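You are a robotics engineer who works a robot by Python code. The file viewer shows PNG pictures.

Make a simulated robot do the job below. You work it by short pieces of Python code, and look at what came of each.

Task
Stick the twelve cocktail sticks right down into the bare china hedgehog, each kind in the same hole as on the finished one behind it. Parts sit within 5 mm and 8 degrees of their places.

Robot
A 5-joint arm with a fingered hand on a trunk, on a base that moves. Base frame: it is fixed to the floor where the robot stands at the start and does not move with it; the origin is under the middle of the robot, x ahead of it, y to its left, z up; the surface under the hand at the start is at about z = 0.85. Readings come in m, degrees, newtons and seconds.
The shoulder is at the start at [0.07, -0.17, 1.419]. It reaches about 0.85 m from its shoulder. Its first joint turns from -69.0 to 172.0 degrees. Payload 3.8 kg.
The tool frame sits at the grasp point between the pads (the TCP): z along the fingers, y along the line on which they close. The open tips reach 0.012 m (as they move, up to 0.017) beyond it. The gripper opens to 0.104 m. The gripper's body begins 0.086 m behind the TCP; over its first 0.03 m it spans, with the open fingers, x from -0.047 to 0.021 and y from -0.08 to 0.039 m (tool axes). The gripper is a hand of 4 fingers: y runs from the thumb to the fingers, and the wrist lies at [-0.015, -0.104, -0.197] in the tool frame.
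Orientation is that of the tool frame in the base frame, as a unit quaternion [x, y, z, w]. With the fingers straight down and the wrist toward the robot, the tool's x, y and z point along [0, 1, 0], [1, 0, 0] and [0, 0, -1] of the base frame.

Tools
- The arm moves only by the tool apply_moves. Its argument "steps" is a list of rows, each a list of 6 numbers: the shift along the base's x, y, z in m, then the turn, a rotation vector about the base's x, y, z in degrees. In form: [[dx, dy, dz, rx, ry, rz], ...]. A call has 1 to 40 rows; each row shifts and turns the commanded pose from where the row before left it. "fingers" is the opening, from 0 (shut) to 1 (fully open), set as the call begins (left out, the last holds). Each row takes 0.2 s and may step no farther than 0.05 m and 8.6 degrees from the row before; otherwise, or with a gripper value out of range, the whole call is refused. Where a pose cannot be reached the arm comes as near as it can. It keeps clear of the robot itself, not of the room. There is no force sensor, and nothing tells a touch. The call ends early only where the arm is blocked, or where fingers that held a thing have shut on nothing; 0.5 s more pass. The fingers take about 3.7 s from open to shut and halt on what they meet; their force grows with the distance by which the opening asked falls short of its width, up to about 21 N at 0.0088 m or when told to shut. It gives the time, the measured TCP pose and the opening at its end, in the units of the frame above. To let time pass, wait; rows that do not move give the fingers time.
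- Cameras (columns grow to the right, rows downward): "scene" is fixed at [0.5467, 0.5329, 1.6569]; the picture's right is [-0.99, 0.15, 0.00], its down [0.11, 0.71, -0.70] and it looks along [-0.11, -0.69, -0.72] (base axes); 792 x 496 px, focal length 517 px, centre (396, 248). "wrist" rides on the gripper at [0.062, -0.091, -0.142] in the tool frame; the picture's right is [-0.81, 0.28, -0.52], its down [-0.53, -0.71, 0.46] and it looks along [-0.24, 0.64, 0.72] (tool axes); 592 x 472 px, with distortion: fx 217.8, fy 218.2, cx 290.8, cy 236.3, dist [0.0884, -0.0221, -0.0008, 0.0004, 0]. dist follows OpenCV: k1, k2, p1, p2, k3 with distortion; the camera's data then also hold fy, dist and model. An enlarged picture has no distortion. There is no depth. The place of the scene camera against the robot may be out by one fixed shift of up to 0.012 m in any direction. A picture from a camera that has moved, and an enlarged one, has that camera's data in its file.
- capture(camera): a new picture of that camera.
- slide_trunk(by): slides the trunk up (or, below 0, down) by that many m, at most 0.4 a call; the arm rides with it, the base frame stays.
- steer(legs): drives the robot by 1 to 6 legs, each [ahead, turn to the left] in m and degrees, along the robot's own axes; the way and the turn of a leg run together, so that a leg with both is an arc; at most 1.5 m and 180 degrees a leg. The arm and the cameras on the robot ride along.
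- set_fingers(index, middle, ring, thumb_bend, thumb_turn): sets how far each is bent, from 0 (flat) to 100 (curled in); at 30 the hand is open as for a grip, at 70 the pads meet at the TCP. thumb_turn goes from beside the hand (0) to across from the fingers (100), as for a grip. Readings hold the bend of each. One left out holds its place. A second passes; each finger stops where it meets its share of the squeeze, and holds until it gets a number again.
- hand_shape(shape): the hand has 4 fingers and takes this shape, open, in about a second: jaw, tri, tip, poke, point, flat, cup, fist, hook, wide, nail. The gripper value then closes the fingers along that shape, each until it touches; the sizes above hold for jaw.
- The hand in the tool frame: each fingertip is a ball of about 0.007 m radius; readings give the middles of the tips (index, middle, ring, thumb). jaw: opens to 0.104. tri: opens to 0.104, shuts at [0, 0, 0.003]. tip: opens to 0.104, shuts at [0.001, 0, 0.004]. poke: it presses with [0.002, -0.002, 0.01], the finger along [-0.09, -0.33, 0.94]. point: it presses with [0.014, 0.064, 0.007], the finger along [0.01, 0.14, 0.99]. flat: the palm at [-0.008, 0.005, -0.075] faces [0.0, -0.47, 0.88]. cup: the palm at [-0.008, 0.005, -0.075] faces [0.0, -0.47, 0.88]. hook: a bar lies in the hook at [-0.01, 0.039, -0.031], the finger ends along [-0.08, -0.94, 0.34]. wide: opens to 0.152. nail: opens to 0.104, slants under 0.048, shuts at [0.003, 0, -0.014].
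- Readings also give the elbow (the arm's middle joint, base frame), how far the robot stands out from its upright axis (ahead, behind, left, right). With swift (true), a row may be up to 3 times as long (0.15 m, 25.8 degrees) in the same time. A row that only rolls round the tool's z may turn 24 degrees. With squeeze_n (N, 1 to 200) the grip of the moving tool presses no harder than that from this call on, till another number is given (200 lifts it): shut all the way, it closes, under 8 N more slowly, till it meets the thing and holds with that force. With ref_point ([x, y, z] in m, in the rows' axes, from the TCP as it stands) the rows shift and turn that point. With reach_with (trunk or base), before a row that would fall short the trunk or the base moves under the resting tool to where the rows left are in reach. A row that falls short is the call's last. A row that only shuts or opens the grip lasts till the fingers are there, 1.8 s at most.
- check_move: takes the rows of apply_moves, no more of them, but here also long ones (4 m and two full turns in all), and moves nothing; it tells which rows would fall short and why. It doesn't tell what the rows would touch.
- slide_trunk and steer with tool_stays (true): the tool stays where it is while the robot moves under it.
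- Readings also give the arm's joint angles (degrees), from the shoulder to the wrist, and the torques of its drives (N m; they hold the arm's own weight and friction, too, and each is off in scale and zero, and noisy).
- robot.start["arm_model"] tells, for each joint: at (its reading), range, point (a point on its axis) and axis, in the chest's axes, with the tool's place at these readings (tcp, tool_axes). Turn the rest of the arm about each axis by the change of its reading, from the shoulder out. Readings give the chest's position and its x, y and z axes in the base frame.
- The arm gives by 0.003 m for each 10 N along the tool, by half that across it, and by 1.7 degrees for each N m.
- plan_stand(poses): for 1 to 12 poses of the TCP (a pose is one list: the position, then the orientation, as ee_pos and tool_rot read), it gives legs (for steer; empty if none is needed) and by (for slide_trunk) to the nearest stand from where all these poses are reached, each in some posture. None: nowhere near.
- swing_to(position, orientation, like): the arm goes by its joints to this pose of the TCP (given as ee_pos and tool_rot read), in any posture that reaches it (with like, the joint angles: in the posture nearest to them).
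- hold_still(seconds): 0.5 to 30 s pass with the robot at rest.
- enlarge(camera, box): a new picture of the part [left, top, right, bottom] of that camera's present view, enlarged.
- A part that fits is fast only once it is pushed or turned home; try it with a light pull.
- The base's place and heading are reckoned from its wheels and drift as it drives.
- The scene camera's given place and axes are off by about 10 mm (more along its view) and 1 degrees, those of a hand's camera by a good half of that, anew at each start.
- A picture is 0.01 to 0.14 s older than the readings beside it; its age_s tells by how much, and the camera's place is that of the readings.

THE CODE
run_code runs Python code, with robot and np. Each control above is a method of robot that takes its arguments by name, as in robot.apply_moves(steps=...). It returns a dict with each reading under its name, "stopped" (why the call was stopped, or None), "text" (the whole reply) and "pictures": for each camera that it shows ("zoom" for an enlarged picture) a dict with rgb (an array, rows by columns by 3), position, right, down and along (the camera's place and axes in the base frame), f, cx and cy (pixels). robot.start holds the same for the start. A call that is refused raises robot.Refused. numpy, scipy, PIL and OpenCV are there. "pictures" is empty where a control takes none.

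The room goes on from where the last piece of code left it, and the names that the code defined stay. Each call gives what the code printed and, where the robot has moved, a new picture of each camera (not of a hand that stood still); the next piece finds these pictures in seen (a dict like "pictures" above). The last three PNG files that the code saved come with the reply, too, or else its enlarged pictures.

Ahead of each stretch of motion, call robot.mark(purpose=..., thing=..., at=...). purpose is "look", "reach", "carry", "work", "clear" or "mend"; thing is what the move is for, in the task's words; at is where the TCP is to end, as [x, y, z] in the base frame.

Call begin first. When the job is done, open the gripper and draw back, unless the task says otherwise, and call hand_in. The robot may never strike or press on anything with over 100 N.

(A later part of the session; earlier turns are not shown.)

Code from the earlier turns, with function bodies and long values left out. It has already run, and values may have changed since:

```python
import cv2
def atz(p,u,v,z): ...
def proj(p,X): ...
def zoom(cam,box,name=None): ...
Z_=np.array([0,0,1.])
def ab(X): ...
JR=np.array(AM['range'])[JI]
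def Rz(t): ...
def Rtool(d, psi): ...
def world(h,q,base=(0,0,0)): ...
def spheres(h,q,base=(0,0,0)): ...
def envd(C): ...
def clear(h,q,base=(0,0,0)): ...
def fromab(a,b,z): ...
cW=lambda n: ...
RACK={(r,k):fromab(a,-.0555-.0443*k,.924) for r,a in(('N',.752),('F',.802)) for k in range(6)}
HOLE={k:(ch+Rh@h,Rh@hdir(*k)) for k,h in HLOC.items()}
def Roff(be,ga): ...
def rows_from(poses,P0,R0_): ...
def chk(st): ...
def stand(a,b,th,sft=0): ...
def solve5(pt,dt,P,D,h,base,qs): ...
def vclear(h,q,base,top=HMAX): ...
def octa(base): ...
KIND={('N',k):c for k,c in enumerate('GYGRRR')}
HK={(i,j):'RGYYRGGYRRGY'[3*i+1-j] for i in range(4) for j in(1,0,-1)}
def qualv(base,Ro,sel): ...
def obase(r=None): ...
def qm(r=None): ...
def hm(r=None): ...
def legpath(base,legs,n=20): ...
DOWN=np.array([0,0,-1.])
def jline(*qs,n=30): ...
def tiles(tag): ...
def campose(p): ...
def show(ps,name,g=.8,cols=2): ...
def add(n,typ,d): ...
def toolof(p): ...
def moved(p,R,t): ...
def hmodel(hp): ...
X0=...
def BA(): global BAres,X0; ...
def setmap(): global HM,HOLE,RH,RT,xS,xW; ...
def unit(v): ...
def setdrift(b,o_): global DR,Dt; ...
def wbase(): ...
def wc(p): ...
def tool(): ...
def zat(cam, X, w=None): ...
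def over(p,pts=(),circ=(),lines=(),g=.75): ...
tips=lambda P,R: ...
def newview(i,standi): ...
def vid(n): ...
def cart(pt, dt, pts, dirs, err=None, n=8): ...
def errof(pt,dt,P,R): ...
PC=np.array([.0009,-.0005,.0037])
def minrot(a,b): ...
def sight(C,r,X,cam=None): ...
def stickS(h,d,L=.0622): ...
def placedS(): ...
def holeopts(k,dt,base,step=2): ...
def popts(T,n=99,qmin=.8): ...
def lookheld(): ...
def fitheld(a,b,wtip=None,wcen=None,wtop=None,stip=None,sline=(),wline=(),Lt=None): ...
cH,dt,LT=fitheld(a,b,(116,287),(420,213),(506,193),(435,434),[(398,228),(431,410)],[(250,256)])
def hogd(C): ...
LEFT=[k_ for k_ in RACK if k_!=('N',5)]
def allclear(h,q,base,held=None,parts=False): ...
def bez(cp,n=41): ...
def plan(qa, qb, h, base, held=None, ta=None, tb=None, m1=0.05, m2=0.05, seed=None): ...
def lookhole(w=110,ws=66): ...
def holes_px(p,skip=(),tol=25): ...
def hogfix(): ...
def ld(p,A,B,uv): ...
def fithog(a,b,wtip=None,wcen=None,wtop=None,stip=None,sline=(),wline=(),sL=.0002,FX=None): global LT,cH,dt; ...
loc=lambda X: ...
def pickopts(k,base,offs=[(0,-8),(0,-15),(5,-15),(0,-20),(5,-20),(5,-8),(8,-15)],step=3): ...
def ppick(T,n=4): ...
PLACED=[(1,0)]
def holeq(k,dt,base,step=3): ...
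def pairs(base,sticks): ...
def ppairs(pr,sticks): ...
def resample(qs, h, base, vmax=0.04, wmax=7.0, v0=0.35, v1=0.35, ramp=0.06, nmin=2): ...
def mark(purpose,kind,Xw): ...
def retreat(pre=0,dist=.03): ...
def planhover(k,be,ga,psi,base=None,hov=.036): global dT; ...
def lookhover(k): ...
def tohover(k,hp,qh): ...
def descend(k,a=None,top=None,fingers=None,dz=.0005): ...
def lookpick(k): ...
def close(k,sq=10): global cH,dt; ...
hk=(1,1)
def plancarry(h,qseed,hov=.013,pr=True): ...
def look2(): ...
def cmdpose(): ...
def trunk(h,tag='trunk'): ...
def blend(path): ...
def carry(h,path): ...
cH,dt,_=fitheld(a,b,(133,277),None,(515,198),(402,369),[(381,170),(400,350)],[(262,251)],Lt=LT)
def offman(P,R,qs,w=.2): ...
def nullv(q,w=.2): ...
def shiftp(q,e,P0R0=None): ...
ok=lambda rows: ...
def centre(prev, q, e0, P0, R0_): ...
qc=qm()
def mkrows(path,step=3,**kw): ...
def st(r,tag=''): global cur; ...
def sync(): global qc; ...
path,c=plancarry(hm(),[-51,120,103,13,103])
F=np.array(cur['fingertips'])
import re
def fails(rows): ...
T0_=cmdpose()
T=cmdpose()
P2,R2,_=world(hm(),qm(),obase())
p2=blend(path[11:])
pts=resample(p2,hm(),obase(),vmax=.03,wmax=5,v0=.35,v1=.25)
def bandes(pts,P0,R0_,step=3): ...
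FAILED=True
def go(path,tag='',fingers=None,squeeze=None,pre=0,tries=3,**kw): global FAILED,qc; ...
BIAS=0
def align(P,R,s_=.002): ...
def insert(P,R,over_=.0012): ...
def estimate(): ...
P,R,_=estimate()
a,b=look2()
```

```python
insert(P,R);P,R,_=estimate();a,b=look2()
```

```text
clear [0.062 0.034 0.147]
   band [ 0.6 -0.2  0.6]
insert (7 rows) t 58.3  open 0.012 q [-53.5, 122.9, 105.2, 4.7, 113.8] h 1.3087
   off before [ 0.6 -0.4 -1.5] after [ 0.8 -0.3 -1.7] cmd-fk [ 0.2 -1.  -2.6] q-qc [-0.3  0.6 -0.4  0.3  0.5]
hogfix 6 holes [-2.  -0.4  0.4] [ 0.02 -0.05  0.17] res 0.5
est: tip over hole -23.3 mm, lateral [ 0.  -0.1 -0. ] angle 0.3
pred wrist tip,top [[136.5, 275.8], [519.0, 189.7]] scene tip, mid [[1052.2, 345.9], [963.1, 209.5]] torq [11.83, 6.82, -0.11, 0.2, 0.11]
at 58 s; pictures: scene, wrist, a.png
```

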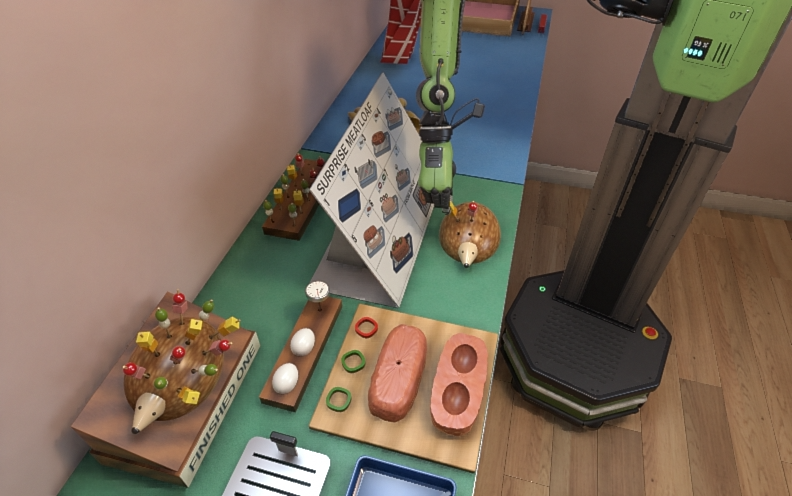

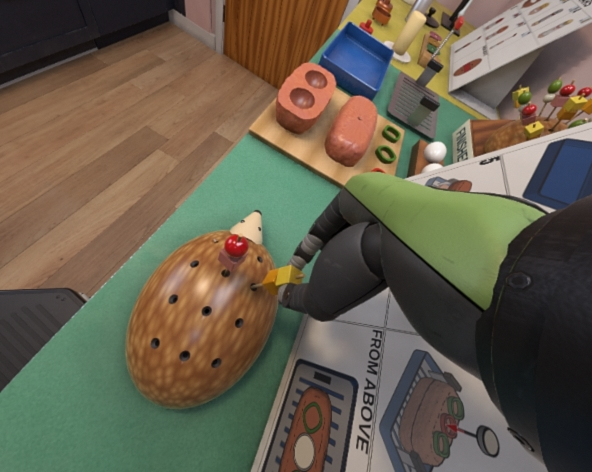

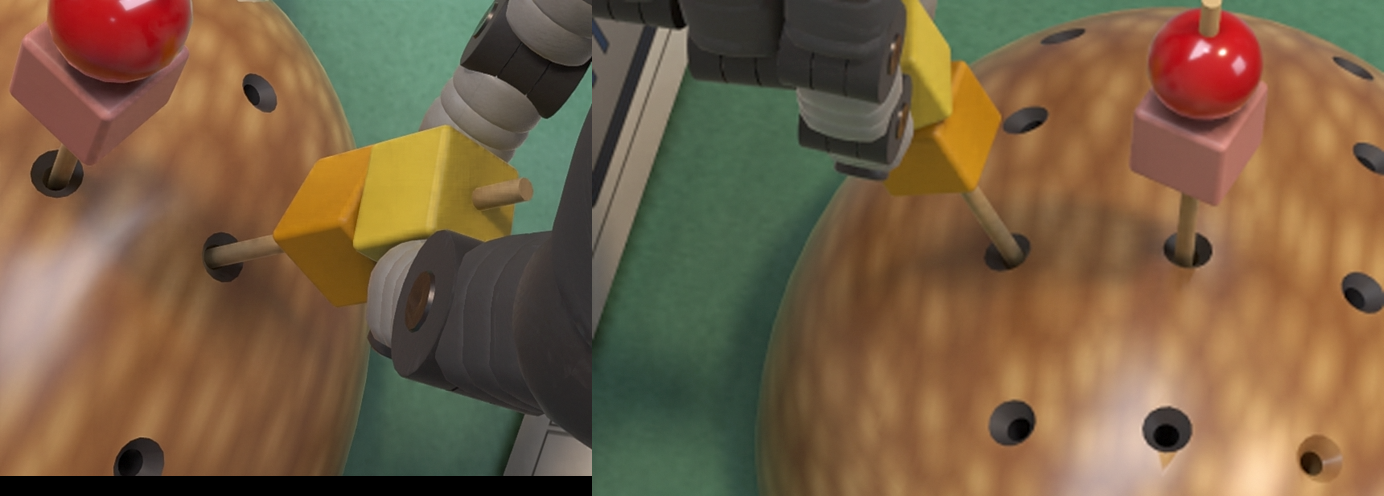

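```python
OPEN=.255
def release():
    global FAILED
    hh,hd=HOLE[hk];Pm,Rm,_=world(hm(),qc,wbase());mark('clear',HK[hk],Pm+.03*hd)
    r=st(robot.apply_moves(steps=[[0.]*6],fingers=OPEN,squeeze_n=10),'open');assert r['opening']>.024;PLACED.append(hk);retreat()
release()
def choose(k,h_,base,n=3,psi0=None):
    T=pickopts(k,base,[(0,-10),(0,-15),(0,-20),(4,-10),(4,-15),(4,-20),(4,-24),(8,-10),(8,-15),(8,-20)]);L=[]
    for r in T[T[:,-1]>.5]:
        if KIND[k]=='Y' and abs(r[2]-88)>19:continue
        d=(Rtool(DOWN,r[2])@Roff(r[0],r[1])).T@unit(RH[k]-RT[k]);q=holeq(h_,d,base)
        qh,e=solve5(PC,Roff(r[0],r[1]).T@Z_,RACK[k]+.036*Z_,DOWN,r[3],base,r[4:9])
        if e>.05:continue
        v=vclear(r[3],qh,base)[0];L.append((min(r[-1]*1.2,v/25,q)-.012*r[0]+.01*q,r,q,v))
    for sc,r,q,v in sorted(L,key=lambda x:-x[0])[:n]:print(k,h_,'be %d ga %d psi %d h %.3f'%tuple(r[:4]),r[4:9].round(0),'clear %d (%d) hover %d Q %.2f hole %.2f'%(r[9],r[10],v,r[-1],q))
bs=legpath(wbase(),[[.1,0]])[-1]
for k_,h_ in[(('N',4),(0,1)),(('F',4),(2,-1)),(('N',3),(3,1)),(('F',3),(3,-1)),(('N',2),(2,1)),(('F',2),(1,-1))]:choose(k_,h_,bs)
show([zat('scene',X0['hog'][:3]+.02*Z_,100)],'b',.9)
```

```text
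open t 59.7  open 0.0268 q [-53.5, 122.7, 105.5, 4.1, 113.9] h 1.3086
   band [ 0.1 -0.8]
retreat (4 rows) t 61.0  open 0.027 q [-48.9, 118.0, 100.8, 16.3, 101.8] h 1.3078
   off before [ 1.1 -1.1 -3.1] after [ 0.8 -0.9 -3.3] cmd-fk [ 0.9 -0.2 -1.1] q-qc [-0.3  0.3  0.2 -0.8  0.2]
('N', 4) (0, 1) be 4 ga -15 psi 102 h 1.253 [-56.  97.  42.  65.  46.] clear 29 (13) hover 33 Q 0.97 hole 1.09
('N', 4) (0, 1) be 4 ga -15 psi 99 h 1.263 [-56.  96.  44.  62.  48.] clear 31 (14) hover 37 Q 0.98 hole 1.08
('N', 4) (0, 1) be 4 ga -15 psi 96 h 1.273 [-56.  96.  45.  58.  50.] clear 32 (14) hover 41 Q 0.99 hole 1.08
('F', 4) (2, -1) be 4 ga -15 psi 66 h 1.259 [-55.  97.  44.  43.  76.] clear 30 (14) hover 32 Q 1.00 hole 1.50
('F', 4) (2, -1) be 4 ga -15 psi 63 h 1.267 [-56.  97.  45.  39.  78.] clear 31 (14) hover 34 Q 0.99 hole 1.45
('F', 4) (2, -1) be 4 ga -15 psi 60 h 1.274 [-56.  97.  47.  36.  81.] clear 30 (28) hover 36 Q 0.95 hole 1.86
('N', 3) (3, 1) be 4 ga -15 psi 87 h 1.275 [-54.  99.  53.  46.  60.] clear 30 (14) hover 53 Q 1.00 hole 1.19
('N', 3) (3, 1) be 4 ga -15 psi 96 h 1.250 [-54. 100.  48.  56.  55.] clear 29 (14) hover 42 Q 0.97 hole 1.20
('N', 3) (3, 1) be 4 ga -15 psi 93 h 1.259 [-54. 100.  49.  53.  56.] clear 29 (14) hover 46 Q 0.97 hole 1.20
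('F', 3) (3, -1) be 4 ga -20 psi 69 h 1.254 [-54. 100.  50.  34.  73.] clear 25 (14) hover 41 Q 0.83 hole 1.00
('F', 3) (3, -1) be 8 ga -20 psi 81 h 1.228 [-56. 103.  44.  47.  66.] clear 25 (13) hover 34 Q 0.83 hole 0.98
('F', 3) (3, -1) be 4 ga -20 psi 72 h 1.246 [-53. 100.  49.  38.  71.] clear 25 (14) hover 39 Q 0.83 hole 0.93
('N', 2) (2, 1) be 0 ga -10 psi 72 h 1.246 [-51. 102.  55.  40.  80.] clear 22 (23) hover 42 Q 0.73 hole 0.99
('N', 2) (2, 1) be 0 ga -10 psi 75 h 1.237 [-51. 102.  53.  44.  78.] clear 22 (14) hover 47 Q 0.73 hole 0.98
('N', 2) (2, 1) be 4 ga -20 psi 87 h 1.260 [-51. 101.  57.  38.  60.] clear 23 (14) hover 52 Q 0.77 hole 1.00
('F', 2) (1, -1) be 4 ga -15 psi 60 h 1.226 [-57. 107.  48.  34.  91.] clear 26 (14) hover 37 Q 0.87 hole 1.25
('F', 2) (1, -1) be 8 ga -20 psi 75 h 1.217 [-57. 108.  46.  40.  75.] clear 26 (13) hover 39 Q 0.87 hole 1.79
('F', 2) (1, -1) be 0 ga -15 psi 45 h 1.260 [-58. 106.  57.  17. 102.] clear 23 (23) hover 31 Q 0.77 hole 1.59
at 61 s; pictures: scene, wrist, b.png
```

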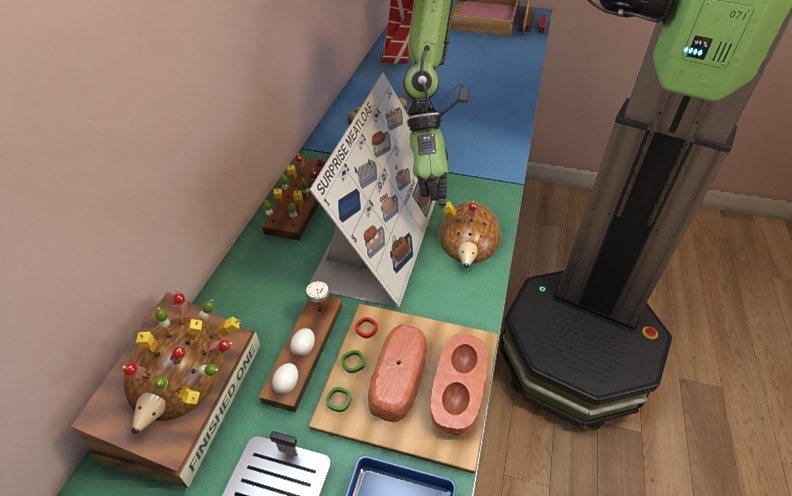

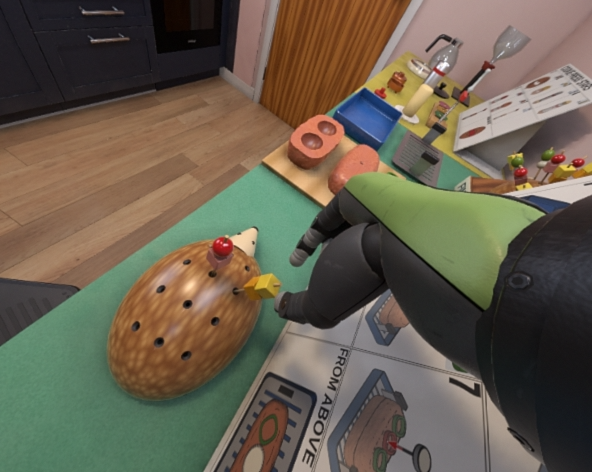

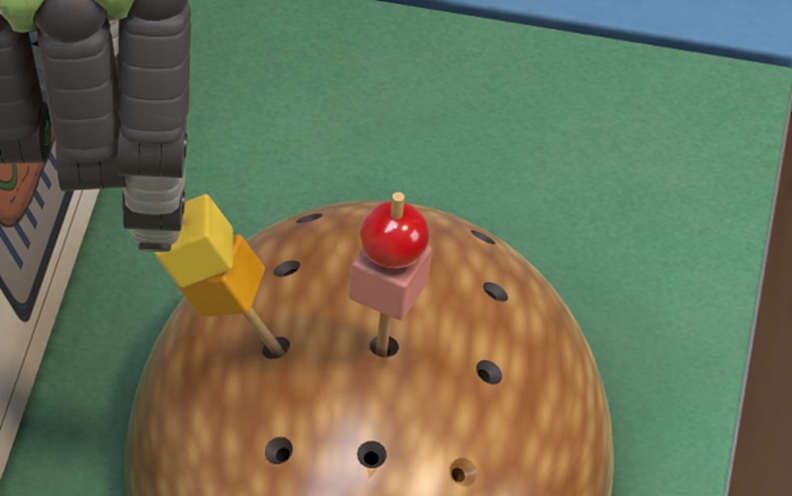

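```python
k=('N',4);sync();hp,qh=planhover(k,4,-15,93,bs)
LP=legpath(wbase(),[[.1,0]]);print('roll with hover posture',np.round(min(clear(hm(),qh,b_) for b_ in LP),3),ab(world(hm(),qh,wbase())[0]),'roll now',np.array([allclear(hm(),qc,b_,None,1) for b_ in LP]).min(0))
def planreach(qh,h=None,base=None):
    h=h or hm();base=base or wbase();Pm,Rm,_=world(h,qc,base);qu,e=solve5(cH,dt,Pm+Rm@(cH-.008*dt),Rm@dt,h,base,qc)
    path,c=plan(qc,qh,h,base,ta=(qu-qc)*2 if e<.05 and np.abs(qu-qc).max()<8 else None)
    for q in path[::16]:print('  ',q.round(0),ab(world(h,q,base)[0]))
    return path,c
path,c=planreach(qh);path2,c2=planreach(qh,base=bs)
```

```text
grasp 1.281 [-55.1  94.8  47.1  54.9  51.5] hover [-56.1  97.6  40.5  67.6  45. ] 0.0 clear [ 0.032 14.   ] (44, 18)
roll with hover posture [ 0.044 18.   ] [ 0.7215 -0.327   0.9905] roll now [0.0448 0.011  0.154 ]
plan: length 0.72, clear env/hog/self [ 41.  14. 154.] at [39  0  0] zmax 1.176
   [-49. 118. 101.  16. 102.] [ 0.4358 -0.1182  0.9734]
   [-39. 116. 106.  -1.  93.] [ 0.4759 -0.0567  1.0363]
   [-26. 114. 107. -19.  79.] [ 0.5599 -0.0122  1.149 ]
   [-26. 110.  88.  -2.  65.] [ 0.6605 -0.0304  1.1662]
   [-40. 105.  57.  44.  54.] [ 0.7248 -0.1548  1.0786]
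   [-56.  98.  41.  68.  45.] [ 0.7215 -0.327   0.9905]
plan: length 0.60, clear env/hog/self [ 41.  43. 154.] at [12 80  0] zmax 1.176
   [-49. 118. 101.  16. 102.] [ 0.4631 -0.022   0.9734]
   [-41. 118.  91.  34.  98.] [0.4946 0.005  1.0442]
   [-32. 116.  74.  58.  91.] [0.561  0.004  1.1487]
   [-31. 110.  57.  73.  79.] [ 0.6412 -0.0458  1.1699]
   [-41. 102.  44.  73.  64.] [ 0.7154 -0.1304  1.0859]
   [-56.  98.  41.  68.  45.] [ 0.7488 -0.2308  0.9905]
at 61 s; pictures: none, as the robot has not moved
```

```python
mark('reach',KIND[k],RACK[k]);print(np.array([allclear(hm(),q,wbase(),None,1) for q in path2[:21]]).min(0))
go(path2[:21],'up',vmax=.034,wmax=6,v0=.4,v1=.5)
r=st(robot.steer(legs=[[.1,0]]),'roll');assert not r['stopped'];sync();print(ab([*wbase()[:2],0]),wbase()[2])
FX=hogfix()
hp,qh=planhover(k,4,-15,93);path,c=plan(qc,qh,hm(),wbase());assert c[0]>.03
go(path,'to hover',vmax=.034,wmax=6,v0=.4,v1=.4);trunk(hp);a=lookhover(k)
```

```text
[0.0641 0.0137 0.154 ]
   band [1.1 0.1 0.4]
up (6 rows) t 62.7  open 0.027 q [-38.7, 117.6, 87.1, 40.4, 96.3] h 1.3094
   off before [ 0.9 -0.2 -1.1] after [ 0.9 -0.1 -1.1] cmd-fk [-0.4  1.3 -3. ] q-qc [-0.2  0.2 -0.3  0.6  0.1]
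roll t 64.4  open 0.027 q [-38.6, 117.5, 87.1, 40.3, 96.4] h 1.3089
[-0.0032 -0.3613  0.    ] 51.516453235865896
hogfix 2 holes [ 1.   2.4 -0. ] [ 0. -0. -0.] res 0.0
grasp 1.276 [-54.9  95.5  47.1  54.9  52.3] hover [-55.8  98.3  40.5  67.5  46. ] 0.0 clear [ 0.031 14.   ] (45, 18)
plan: length 0.47, clear env/hog/self [ 42.  48. 153.] at [44 80  8] zmax 1.175
   band [ 0.5 -0.8  0.2  0.   0.  -1. ]
to hover (16 rows) t 68.0  open 0.027 q [-55.8, 98.2, 40.5, 67.9, 45.7] h 1.3096
   off before [ 0.3  0.6 -1.3] after [ 0.5  0.5 -1.4] cmd-fk [ 1.4  0.6 -1.9] q-qc [-0.  -0.1 -0.   0.4 -0.3]
trunk t 68.8  open 0.027 q [-56.0, 98.4, 40.5, 67.8, 45.9] h 1.2746
pinch - item [-0.0016  0.0007  0.0338]
pred top [[377.7 221.4]] holes {('N', 3): [342.1, 196.2], ('N', 4): [196.1, 270.2], ('N', 5): [4.3, 367.4], ('F', 3): [412.3, 387.4], ('F', 4): [275.4, 487.6], ('F', 5): [95.5, 619.4]}
at 69 s; pictures: scene, wrist, a.png
```

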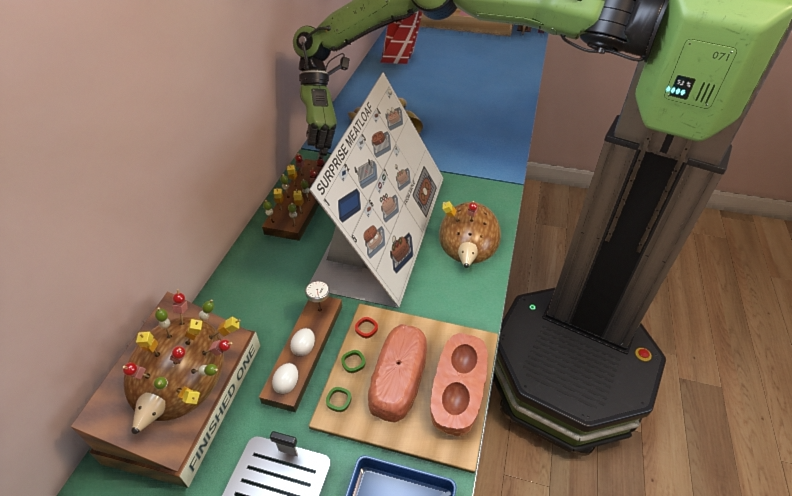

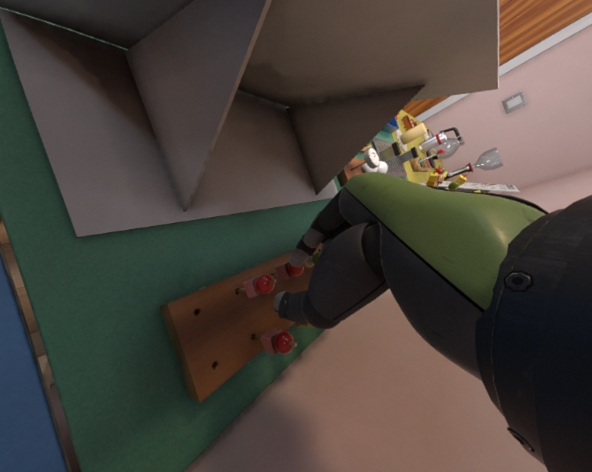

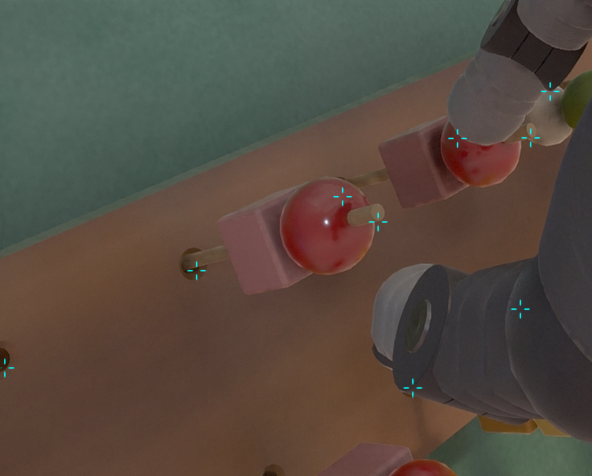

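```python
def redrift(a,k,top):
    global Dt
    sh=RT[k]-atz(a,*top,RT[k][2]);print('shift',sh);Dt=Dt+sh
def robust(h,q,base):
    hh,hd=HOLE[hk];worst=9
    for pert in([0,0,0],[.04,0,0],[-.04,0,0],[0,.04,0],[0,-.04,0]):
        d=unit(dt+pert);tipT=cH+LT*d
        for seq in([-.008,-.025],[-.008,.005,.016]):
            qq=q
            for s_ in seq:
                qq,e=solve5(tipT,d,hh+s_*hd,-hd,h,base,qq)
                if e>.05:return -1
            c=allclear(h,qq,base,None,1);worst=min(worst,np.minimum(qq-JR[:,0],JR[:,1]-qq).min()/5,c[0]/.025,c[1]/.006,c[2]/.015)
    return worst
def autohole(hmin=1.27):
    T=holeopts(hk,dt,wbase());T=T[(T[:,-1]>.5)&(T[:,1]<1.478)];L=[]
    for r in T:
        rb=robust(r[1],r[2:7],wbase());L.append((min(r[-1],rb,1.3)-.001*np.abs(r[2:7]-qc).sum()-3*max(0,hmin-r[1]),rb,r))
    L.sort(key=lambda x:-x[0])
    for sc,rb,r in L[:3]:print('score %.2f robust %.2f'%(sc,rb),end='');popts(r[None],qmin=0)
    return L[0]
def grab(k,name='b'):
    P,R=tool();e=R.T@(P+R@PC-RACK[k]);a=zat('wrist',RACK[k]-[0,0,.008],110);im=over(a,[RT[k],RH[k],P+R@PC],[(P+R@PC,.009)],g=.65);show([im],name);print('pinch - item',e)
    assert abs(e[0])<.0017 and abs(e[1])<.003 and abs(e[2])<.0025,'not centred'
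    close(k)
def lift():
    global hsel,qsel
    sc,rb,r=autohole(hm()+.06);assert rb>.4;hsel,qsel=r[1],r[2:7];assert hsel>hm()+.04,'low trunk'
    mark('carry',HK[hk],HOLE[hk][0]+.051*HOLE[hk][1]);trunk(hsel,'lift');assert cur['opening']>.005
redrift(a,k,(376,212));descend(k);grab(k);hk=(0,1);lift();a,b=look2()
```

```text
shift [ 0.0014 -0.001   0.    ]
clear [ 0.034 14.   ]
   band [-0.1 -0.1]
down (4 rows) t 69.8  open 0.027 q [-55.2, 95.8, 46.7, 55.9, 51.3] h 1.2756
   off before [-1.4  0.  -0.8] after [-1.5 -0.  -1. ] cmd-fk [ 0.6  0.5 -1.7] q-qc [-0.1  0.1  0.1 -0.2  0.2]
pinch - item [-0.0008 -0.0002 -0.0004]
close t 71.3  open 0.0128 q [-55.2, 95.7, 46.8, 55.7, 51.1] h 1.2756
dt [0.2397 0.0435 0.9699]
score 0.78 robust 1.08   psi  106 h 1.282 [-54. 125.  97.  40.  88.] clear 34 cw 0.67 ca -0.12 sight 7 nb 8 Q 1.1
score 0.73 robust 1.06   psi  108 h 1.277 [-53. 124.  96.  42.  86.] clear 31 cw 0.67 ca -0.11 sight 7 nb 8 Q 1.0
score 0.71 robust 0.99   psi  104 h 1.287 [-54. 125.  97.  38.  89.] clear 37 cw 0.68 ca -0.14 sight 7 nb 7 Q 1.2
Traceback (most recent call last):
  File "code67", line 31, in <module>
    redrift(a,k,(376,212));descend(k);grab(k);hk=(0,1);lift();a,b=look2()
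                                                       ~~~~^^
  File "code67", line 29, in lift
    sc,rb,r=autohole(hm()+.06);assert rb>.4;hsel,qsel=r[1],r[2:7];assert hsel>hm()+.04,'low trunk'
                                                                         ^^^^^^^^^^^^^
AssertionError: low trunk
at 71 s; pictures: scene, wrist, b.png
```

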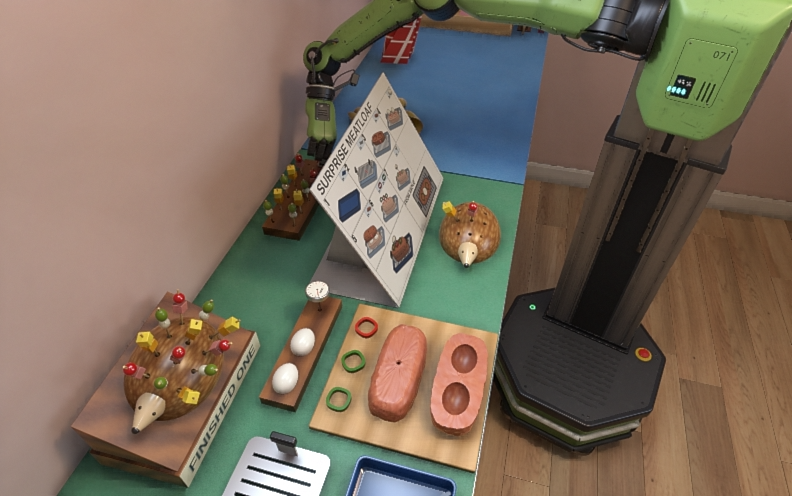

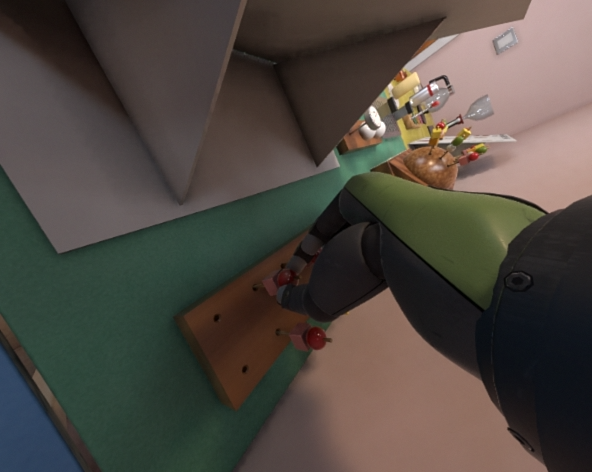

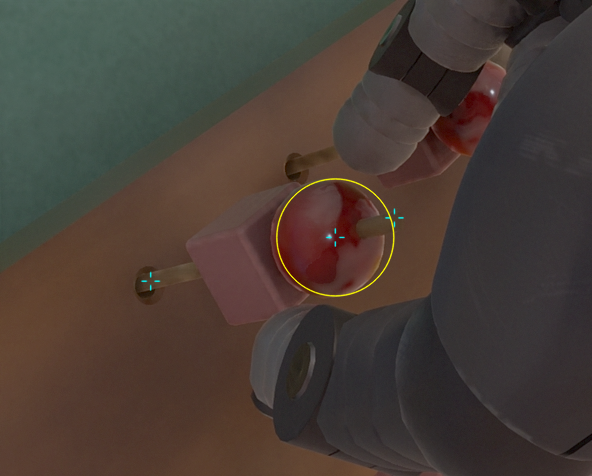

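```python
def allclear(h,q,base,held=None,parts=False):
    p,R,pts=world(h,q,base);C,r=spheres(h,q,base)
    if held is not None: C=np.vstack([C,p+np.array([held[0]+t*held[1] for t in(.016,.035,.047,.058,.069)])@R.T]);r=np.r_[r,.013,.003,.003,.003,.002]
    Cp,rp=placedS();Cr=np.array([RACK[k_]+z*Z_ for k_ in LEFT for z in(.002,-.016,-.035)]+[fromab(.76,.36,.95)]);rr=np.r_[[.013,.012,.004]*len(LEFT),.14];c=ab(C)
    box=np.linalg.norm(np.maximum(0,np.maximum([.73,-.302,0]-c,c-[.82,-.03,.875])),axis=1)
    d1=(envd(C)-r).min();d2=min((np.minimum(hogd(C),box)-r).min(),(np.linalg.norm(C[:,None]-np.vstack([Cp,Cr]),axis=2)-r[:,None]-np.r_[rp,rr]).min())
    L=(C-[base[0],base[1],h])@Rz(base[2]);bx=lambda lo,hi:np.linalg.norm(np.maximum(0,np.maximum(lo-L,L-hi)),axis=1)
    d3=(np.minimum(bx(np.array([-.2,-.105,-.22]),np.array([.15,.105,.12])),bx(np.array([-.27,-.14,-1.5]),np.array([-.075,.14,.1])))-r)[4:].min()
    return (d1,d2,d3) if parts else min(d1,d2)
P,R=tool();Pm,Rm,_=world(hm(),qc,wbase());q=qc
for dz in np.arange(.01,.09,.01):
    q,e=solve5(cH+LT*dt,dt,Pm+Rm@(cH+LT*dt)+dz*Z_,Rm@dt,hm(),wbase(),q);print(round(dz,2),q.round(0),round(e,2),np.round(allclear(hm(),q,wbase(),(cH,dt),1),3))
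print(robust(hm(),qsel,wbase()))
```

```text
0.01 [-55.  97.  45.  60.  49.] 0.0 [ 0.016 -0.002  0.173]
0.02 [-56.  97.  43.  63.  48.] 0.0 [0.026 0.001 0.172]
0.03 [-56.  98.  41.  67.  46.] 0.0 [0.036 0.011 0.172]
0.04 [-56.  99.  39.  70.  45.] 0.0 [0.04  0.021 0.172]
0.05 [-57. 100.  37.  73.  43.] 0.0 [0.036 0.031 0.171]
0.06 [-57. 101.  36.  76.  42.] 0.0 [0.032 0.033 0.171]
0.07 [-57. 101.  34.  79.  41.] 0.0 [0.029 0.034 0.171]
0.08 [-58. 102.  32.  82.  40.] 0.0 [0.026 0.035 0.17 ]
1.0356148346623788
at 71 s; pictures: none, as the robot has not moved
```

```python
def armlift(dz=.04):
    mark('carry',HK[hk],HOLE[hk][0]+.051*HOLE[hk][1]);Pm,Rm,_=world(hm(),qc,wbase());tp=cH+LT*dt
    go(cart(tp,dt,[Pm+Rm@tp+dz*Z_],[Rm@dt]),'draw',vmax=.012,wmax=4,v0=.6,v1=1,ramp=.02)
def docarry(hov=.013):
    path,c=plancarry(hm(),qsel,hov,pr=False);assert c[0]>.022 and c[1]>.009,c
    go(path,'carry',vmax=.034,wmax=6,v0=.35,v1=.27)
armlift();a0,b0_=look2();show([a0],'b',.7);docarry();a,b=look2()
```

```text
band [-0.1  0.2]
draw (4 rows) t 72.7  open 0.0127 q [-56.1, 98.7, 39.3, 69.8, 44.4] h 1.2756
   off before [ 1.   0.9 -1.7] after [ 1.2  0.5 -1.9] cmd-fk [ 1.3  1.4 -1. ] q-qc [ 0.3 -0.4  0.1 -0.2 -0.2]
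pred wrist tip,top [[152.0, 273.0], [500.9, 192.6]] scene tip, mid [[999.1, 361.7], [983.2, 203.1]] torq [6.43, 10.05, -4.74, 0.15, 0.15]
home [-55. 124.  98.  38.  87.] [0.033 0.008 0.145] hover [-52. 125.  94.  46.  86.] [0.029 0.029 0.143]
plan: length 0.84, clear env/hog/self [ 29.  12. 132.] at [80 80 54] zmax 1.225
   band [-0.4 -0.4 -0.1 -0.5  0.4 -0.4 -0.5 -1.  -1.4 -0.9 -0.9]
carry (30 rows) t 79.0  open 0.0127 q [-51.7, 124.6, 94.0, 46.2, 86.2] h 1.2759
   off before [ 1.   0.6 -1.8] after [ 0.7  0.3 -1.9] cmd-fk [ 0.3  0.9 -2.6] q-qc [ 0.1 -0.4  0.1  0.  -0.2]
pred wrist tip,top [[152.0, 273.0], [500.9, 192.6]] scene tip, mid [[1055.8, 317.3], [961.2, 220.0]] torq [14.77, 7.29, -2.1, 0.35, 0.09]
at 79 s; pictures: scene, wrist, b.png, a.png
```

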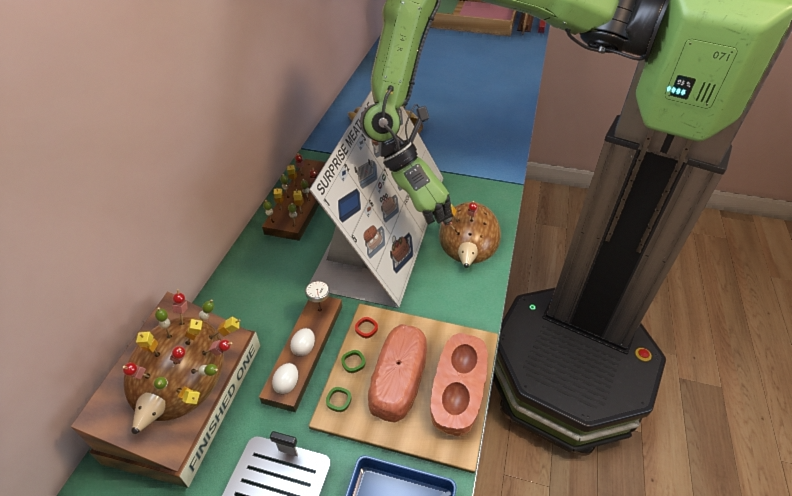

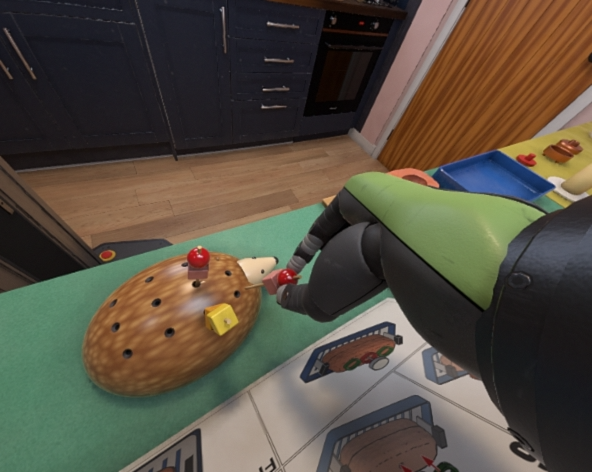

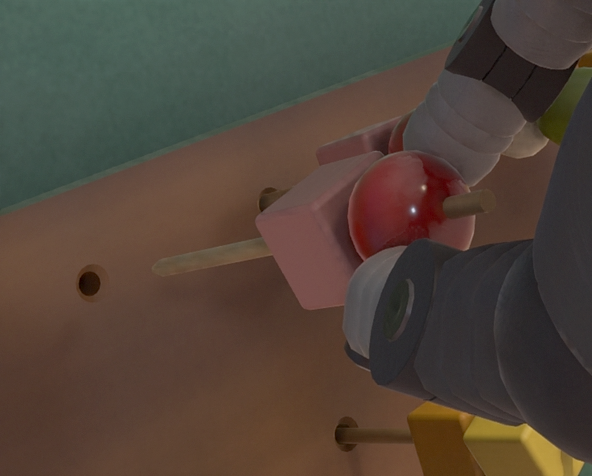

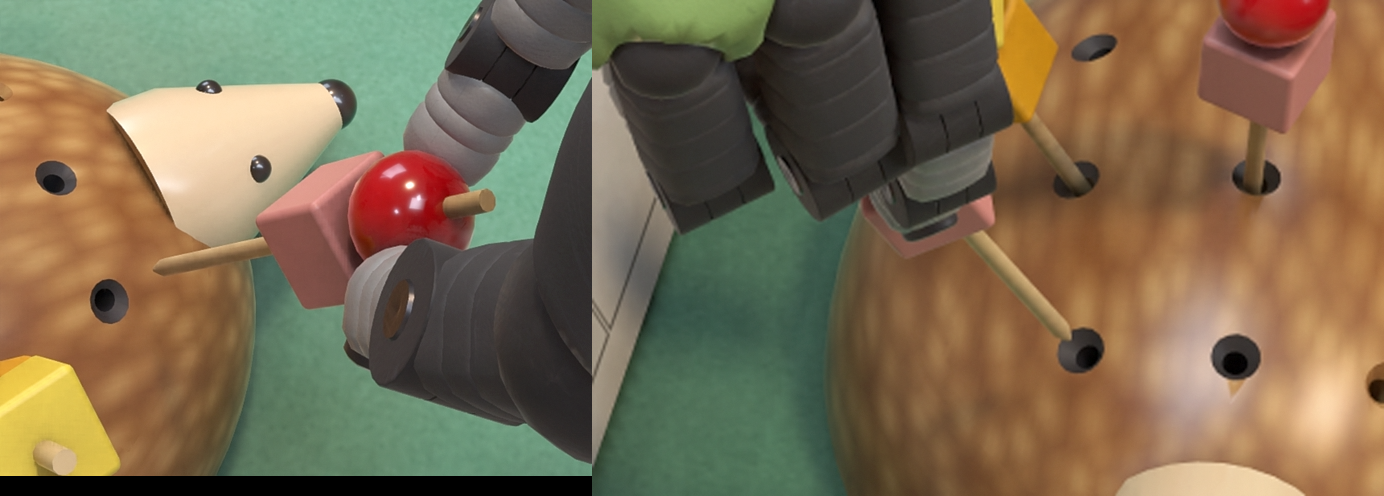

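```python
P,R=fithog(a,b,(152,269),(412,212),(488,201),(480,341),[(384,241),(465,325)],[(262,247)])
align(P,R);P,R,e=estimate();a,b=look2()
```

```text
hogfix 8 holes [-0.5  3.1 -0.7] [ 0.07 -0.08  0.1 ] res 0.5
held c [ 0.0018 -0.0015  0.0037] d [0.2315 0.0733 0.9701] turned 1.8 L 0.0707 res [ 0.7 -0.8  1.  -0.1 -0.1  0.3  0.  -1.1 -0.6  1.7  1.2 -0.4 -0.2 -1.1 -0.1 -0.4  1.1  0.9]
tip over hole 10.5 mm, lateral [-1.8  4.5  0.1] angle 2.0
   band [0.9]
align (2 rows) t 79.9  open 0.0127 q [-53.4, 126.1, 93.8, 46.0, 85.3] h 1.2759
   off before [-0.3  0.3 -2.6] after [-0.3  0.2 -2.5] cmd-fk [-0.5  0.3 -1.9] q-qc [ 0.1 -0.2  0.1 -0.2 -0.2]
hogfix 7 holes [-1.2  1.5  0.6] [ 0.01 -0.02  0.1 ] res 0.6
est: tip over hole 2.5 mm, lateral [ 0.6 -0.1 -0.4] angle 0.3
pred wrist tip,top [[158.1, 267.7], [494.4, 200.1]] scene tip, mid [[1052.9, 316.8], [961.1, 220.4]] torq [15.48, 6.5, -2.12, 0.28, 0.11]
at 80 s; pictures: scene, wrist, a.png
```

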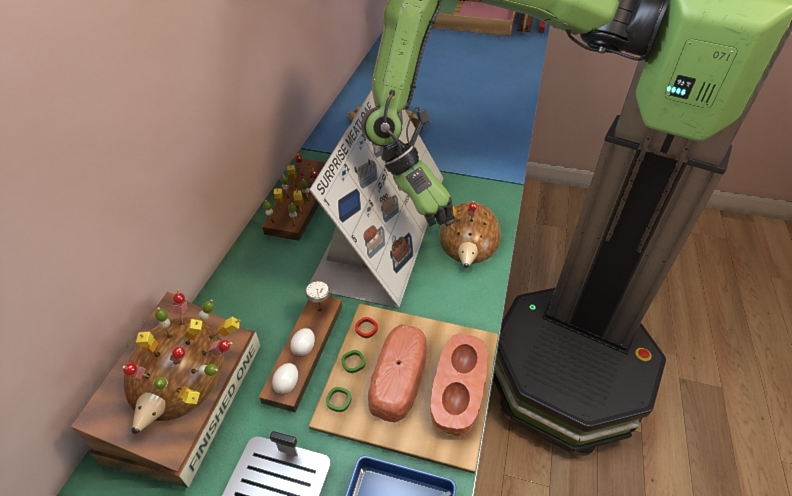

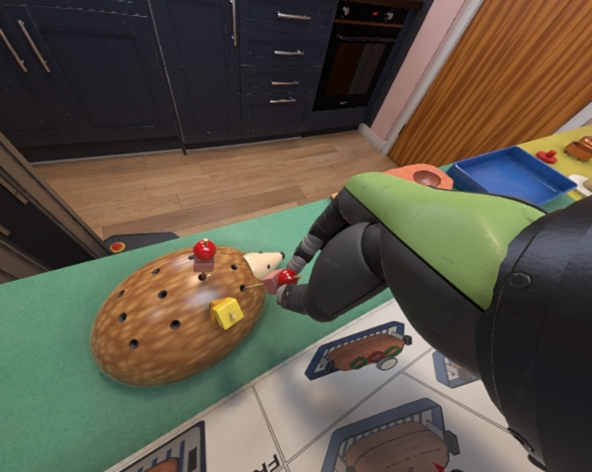

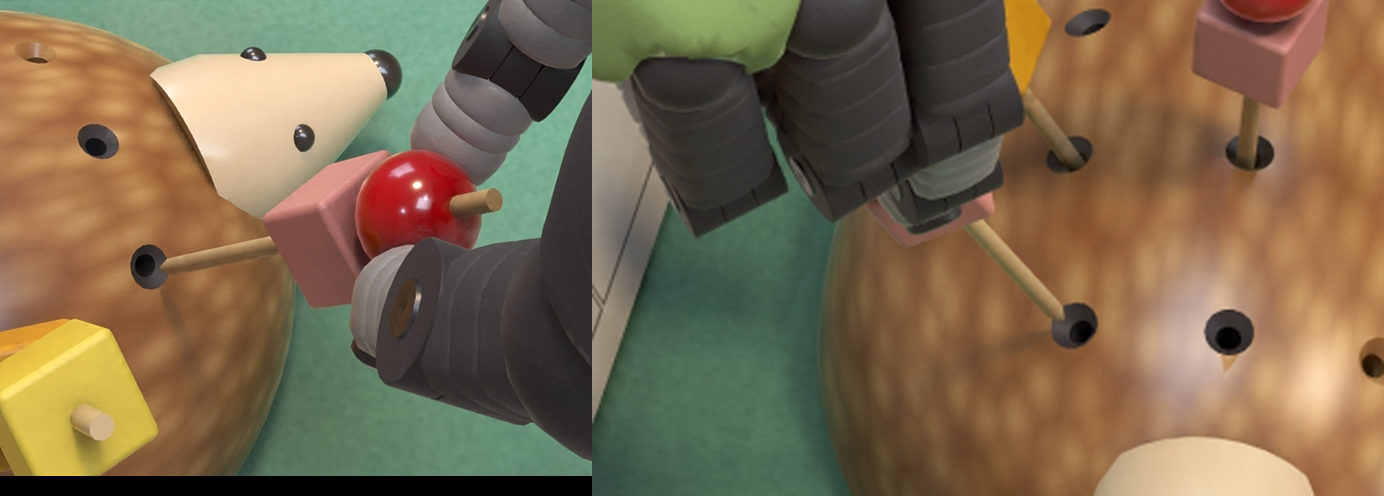

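```python
BOX=[222,240,321,319]
def seat(P,R):
    p0=zoom('wrist',BOX);Pt,Rt=tool();u,v=proj(wc(p0),Pt+Rt@(cH-.004*dt))[0].astype(int);insert(P,R);P,R,e=estimate();p1=zoom('wrist',BOX)
    m=cv2.matchTemplate(p1['rgb'],p0['rgb'][v-45:v+20,u-70:u+60],cv2.TM_CCOEFF_NORMED);j,i=np.unravel_index(m.argmax(),m.shape);sh=np.array([i-(u-70),j-(v-45)]);print('slid px',sh,m.max().round(2))
    hh,hd=HOLE[hk];dep=-(P+R@(cH+LT*dt)-hh)@hd;show([p1,zat('scene',hh+.02*hd,60)],'b',.9)
    assert dep>.021 and np.linalg.norm(sh)<16,'check the stick'
def tohover(k,be,ga,psi):
    global hp,qh
    mark('reach',KIND[k],RACK[k]);sync();hp,qh=planhover(k,be,ga,psi);assert hp<hm()+.004,'trunk must rise first'
    Pm,Rm,_=world(hm(),qc,wbase());qu,e=solve5(cH,dt,Pm+Rm@(cH-.008*dt),Rm@dt,hm(),wbase(),qc)
    path,c=plan(qc,qh,hm(),wbase(),ta=(qu-qc)*2 if e<.05 and np.abs(qu-qc).max()<8 else None);assert c[0]>.02 and c[1]>.007,c
    go(path,'to hover',vmax=.036,wmax=6.3,v0=.35,v1=.4)
    if abs(hp-hm())>.004:trunk(hp)
seat(P,R);release();k=('F',4);tohover(k,4,-15,65);a=lookhover(k)
```

```text
clear [0.028 0.009 0.141]
   band [ 0.  -0.9 -0.1]
insert (7 rows) t 81.8  open 0.0116 q [-55.4, 125.9, 97.0, 40.3, 87.4] h 1.2737
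   off before [-0.4  0.1 -2.1] after [-0.3 -0.  -2.1] cmd-fk [ 0.1 -1.3 -1.2] q-qc [ 0.1  0.1 -0.   0.2  0.4]
hogfix 7 holes [-3.   2.4 -0.7] [ 0.03 -0.05  0.05] res 0.6
est: tip over hole -23.3 mm, lateral [-0.6  0.5  0.3] angle 0.5
slid px [2 0] 0.97
open t 83.3  open 0.0257 q [-55.5, 125.8, 97.1, 40.0, 87.3] h 1.2736
   band [ 0.2 -0.4]
retreat (3 rows) t 84.9  open 0.0257 q [-53.6, 126.6, 93.5, 46.1, 86.2] h 1.2768
   off before [-0.4 -0.2  0.2] after [-0.5  0.4  0.3] cmd-fk [ 0.   0.9 -0.1] q-qc [-0.3  0.1  0.2 -0.8  0.1]
grasp 1.26 [-55.   97.2  45.1  40.6  76.8] hover [-54.   98.6  38.1  53.9  69.5] 0.0 clear [ 0.031 14.   ] (33, 20)
plan: length 0.67, clear env/hog/self [ 29.  13. 133.] at [ 0  0 22] zmax 1.175
   band [ 1.2  0.   2.   1.   1.2  0.4 -0.5 -0.1  0.1]
to hover (24 rows) t 90.3  open 0.0257 q [-53.9, 98.6, 38.0, 54.5, 69.4] h 1.2757
   off before [ 0.   0.9 -0.1] after [ 0.3  1.  -0. ] cmd-fk [ 0.6 -0.3 -0. ] q-qc [ 0.1  0.  -0.1  0.6 -0.1]
trunk t 91.2  open 0.0257 q [-53.9, 98.6, 37.9, 54.5, 69.4] h 1.2589
pinch - item [-0.0015  0.0006  0.0373]
pred top [[378.3 229.6]] holes {('N', 3): [149.4, -43.9], ('N', 4): [21.8, 89.4], ('N', 5): [-143.2, 262.0], ('F', 3): [292.4, 105.0], ('F', 4): [190.8, 246.7], ('F', 5): [61.7, 426.9]}
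at 91 s; pictures: scene, wrist, b.png, a.png
```

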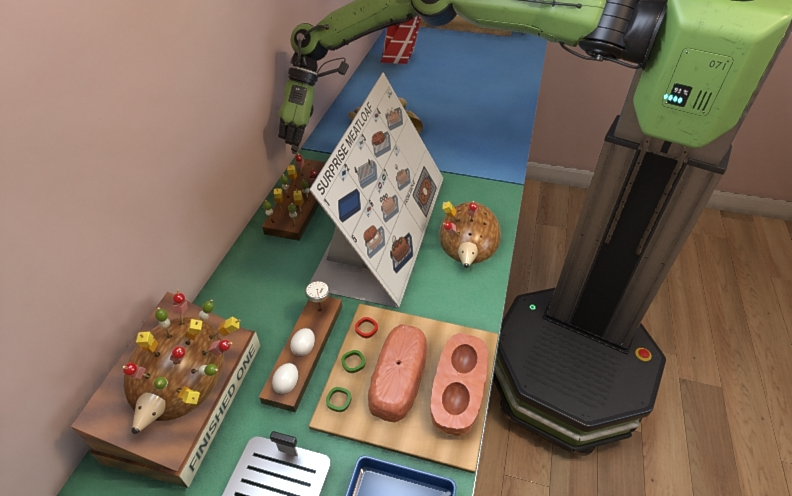

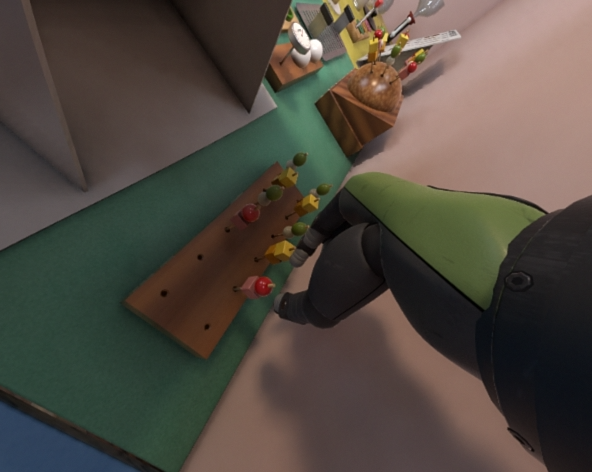

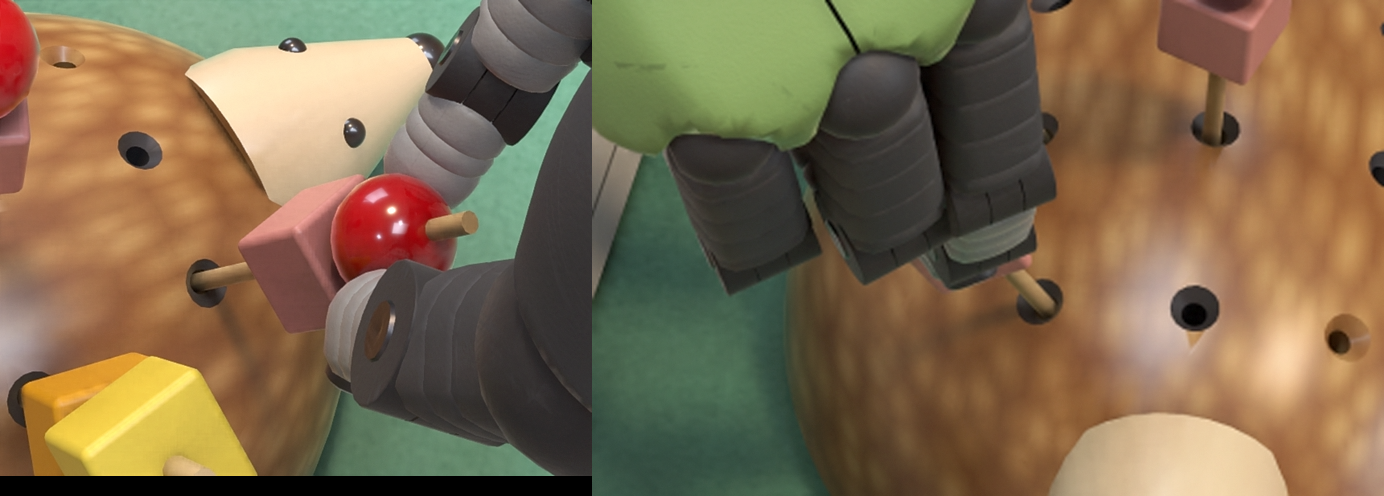

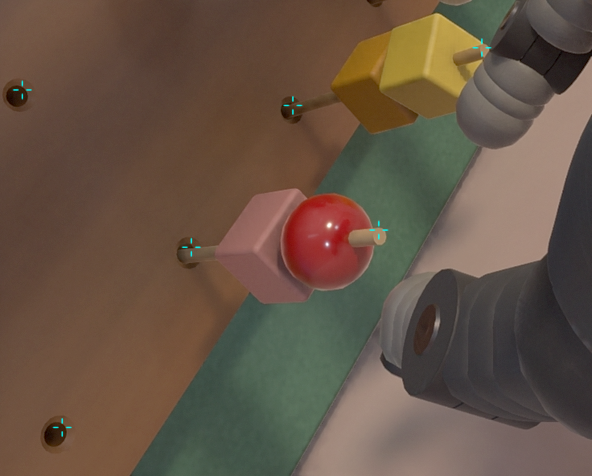

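```python
import builtins
def print(*a,**kw):
    if a and isinstance(a[0],str) and (a[0].startswith('   band') or a[0].startswith('   off before')):return
    builtins.print(*a,**kw)
redrift(a,k,(378.5,235.5));descend(k);grab(k);hk=(2,-1);lift();a0,b0_=look2();show([a0,b0_],'b',.8);docarry();a,b=look2()
```

```text
shift [-0.0003  0.001   0.    ]
clear [ 0.029 14.   ]
down (5 rows) t 92.6  open 0.0257 q [-55.2, 97.4, 45.2, 40.2, 77.8] h 1.259
pinch - item [ 0.0009  0.0019 -0.0005]
close t 93.9  open 0.0133 q [-55.1, 97.3, 45.2, 40.2, 77.7] h 1.2589
dt [0.2904 0.042  0.956 ]
score 0.93 robust 1.89   psi  108 h 1.452 [-49.  20. 128. -33. -51.] clear 95 cw 0.15 ca -0.05 sight 38 nb 46 Q 1.6
score 0.29 robust 0.67   psi  110 h 1.420 [-50.  25. 135. -39. -48.] clear 95 cw 0.22 ca -0.06 sight 39 nb 47 Q 0.9
lift t 96.7  open 0.0119 q [-55.2, 97.3, 45.2, 40.2, 77.8] h 1.4521
pred wrist tip,top [[143.0, 267.8], [511.4, 201.2]] scene tip, mid [[1017.1, 384.1], [976.0, 193.8]] torq [6.54, 10.61, -5.46, 0.02, 0.11]
home [-47.  20. 125. -31. -51.] [0.081 0.038 0.035] hover [-50.  19. 133. -36. -53.] [0.113 0.065 0.031]
plan: length 0.80, clear env/hog/self [32. 14. 31.] at [ 0 80 80] zmax 1.197
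carry (34 rows) t 98.7  open 0.0119 q [-44.3, 94.2, 70.8, 8.8, 43.6] h 1.4518
    out of reach, approached as far as the arm can: row 8 (row 8: the arm can't take that pose from this posture; short by 0.016 m and 4.0 degrees) cmd-fk [2.9 1.3 0.2]
Traceback (most recent call last):
  File "code69", line 7, in docarry
    go(path,'carry',vmax=.034,wmax=6,v0=.35,v1=.27)
    ~~^^^^^^^^^^^^^^^^^^^^^^^^^^^^^^^^^^^^^^^^^^^^^
  File "code61", line 31, in go
    if i<len(path)-1: go(blend(np.array(path[i:])),tag,tries=tries-1,**kw)
                      ~~^^^^^^^^^^^^^^^^^^^^^^^^^^^^^^^^^^^^^^^^^^^^^^^^^^
  File "code61", line 15, in go
    pts=resample(path,hm(),obase(),**kw);P0,R0_,_=world(hm(),path[0],obase());es=bandes(pts,P0,R0_)
                                                                                 ~~~~~~^^^^^^^^^^^^
  File "code61", line 9, in bandes
    if c is None: raise RuntimeError('no band at row %d of %d %s: %s'%(i,n,pts[i].round(0),chk(rows_from([shiftp(q,e)[:2] for q,e in zip(pts[:i+1],np.interp(np.arange(i+1),I or [0],E or [0]))],P0,R0_))))
                  ^^^^^^^^^^^^^^^^^^^^^^^^^^^^^^^^^^^^^^^^^^^^^^^^^^^^^^^^^^^^^^^^^^^^^^^^^^^^^^^^^^^^^^^^^^^^^^^^^^^^^^^^^^^^^^^^^^^^^^^^^^^^^^^^^^^^^^^^^^^^^^^^^^^^^^^^^^^^^^^^^^^^^^^^^^^^^^^^^^^^^^^^^
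RuntimeError: no band at row 4 of 29 [-41.  99.  86. -10.  28.]: would fall short: row 1, 2 (row 1: the arm can't take that pose from this posture; short by 0.006 m and 1.0 degrees; another posture of the arm reaches the last pose; with reach_with the robot looks for a place from which the rows are in reach)
at 99 s; pictures: scene, wrist, a.png, b.png
```

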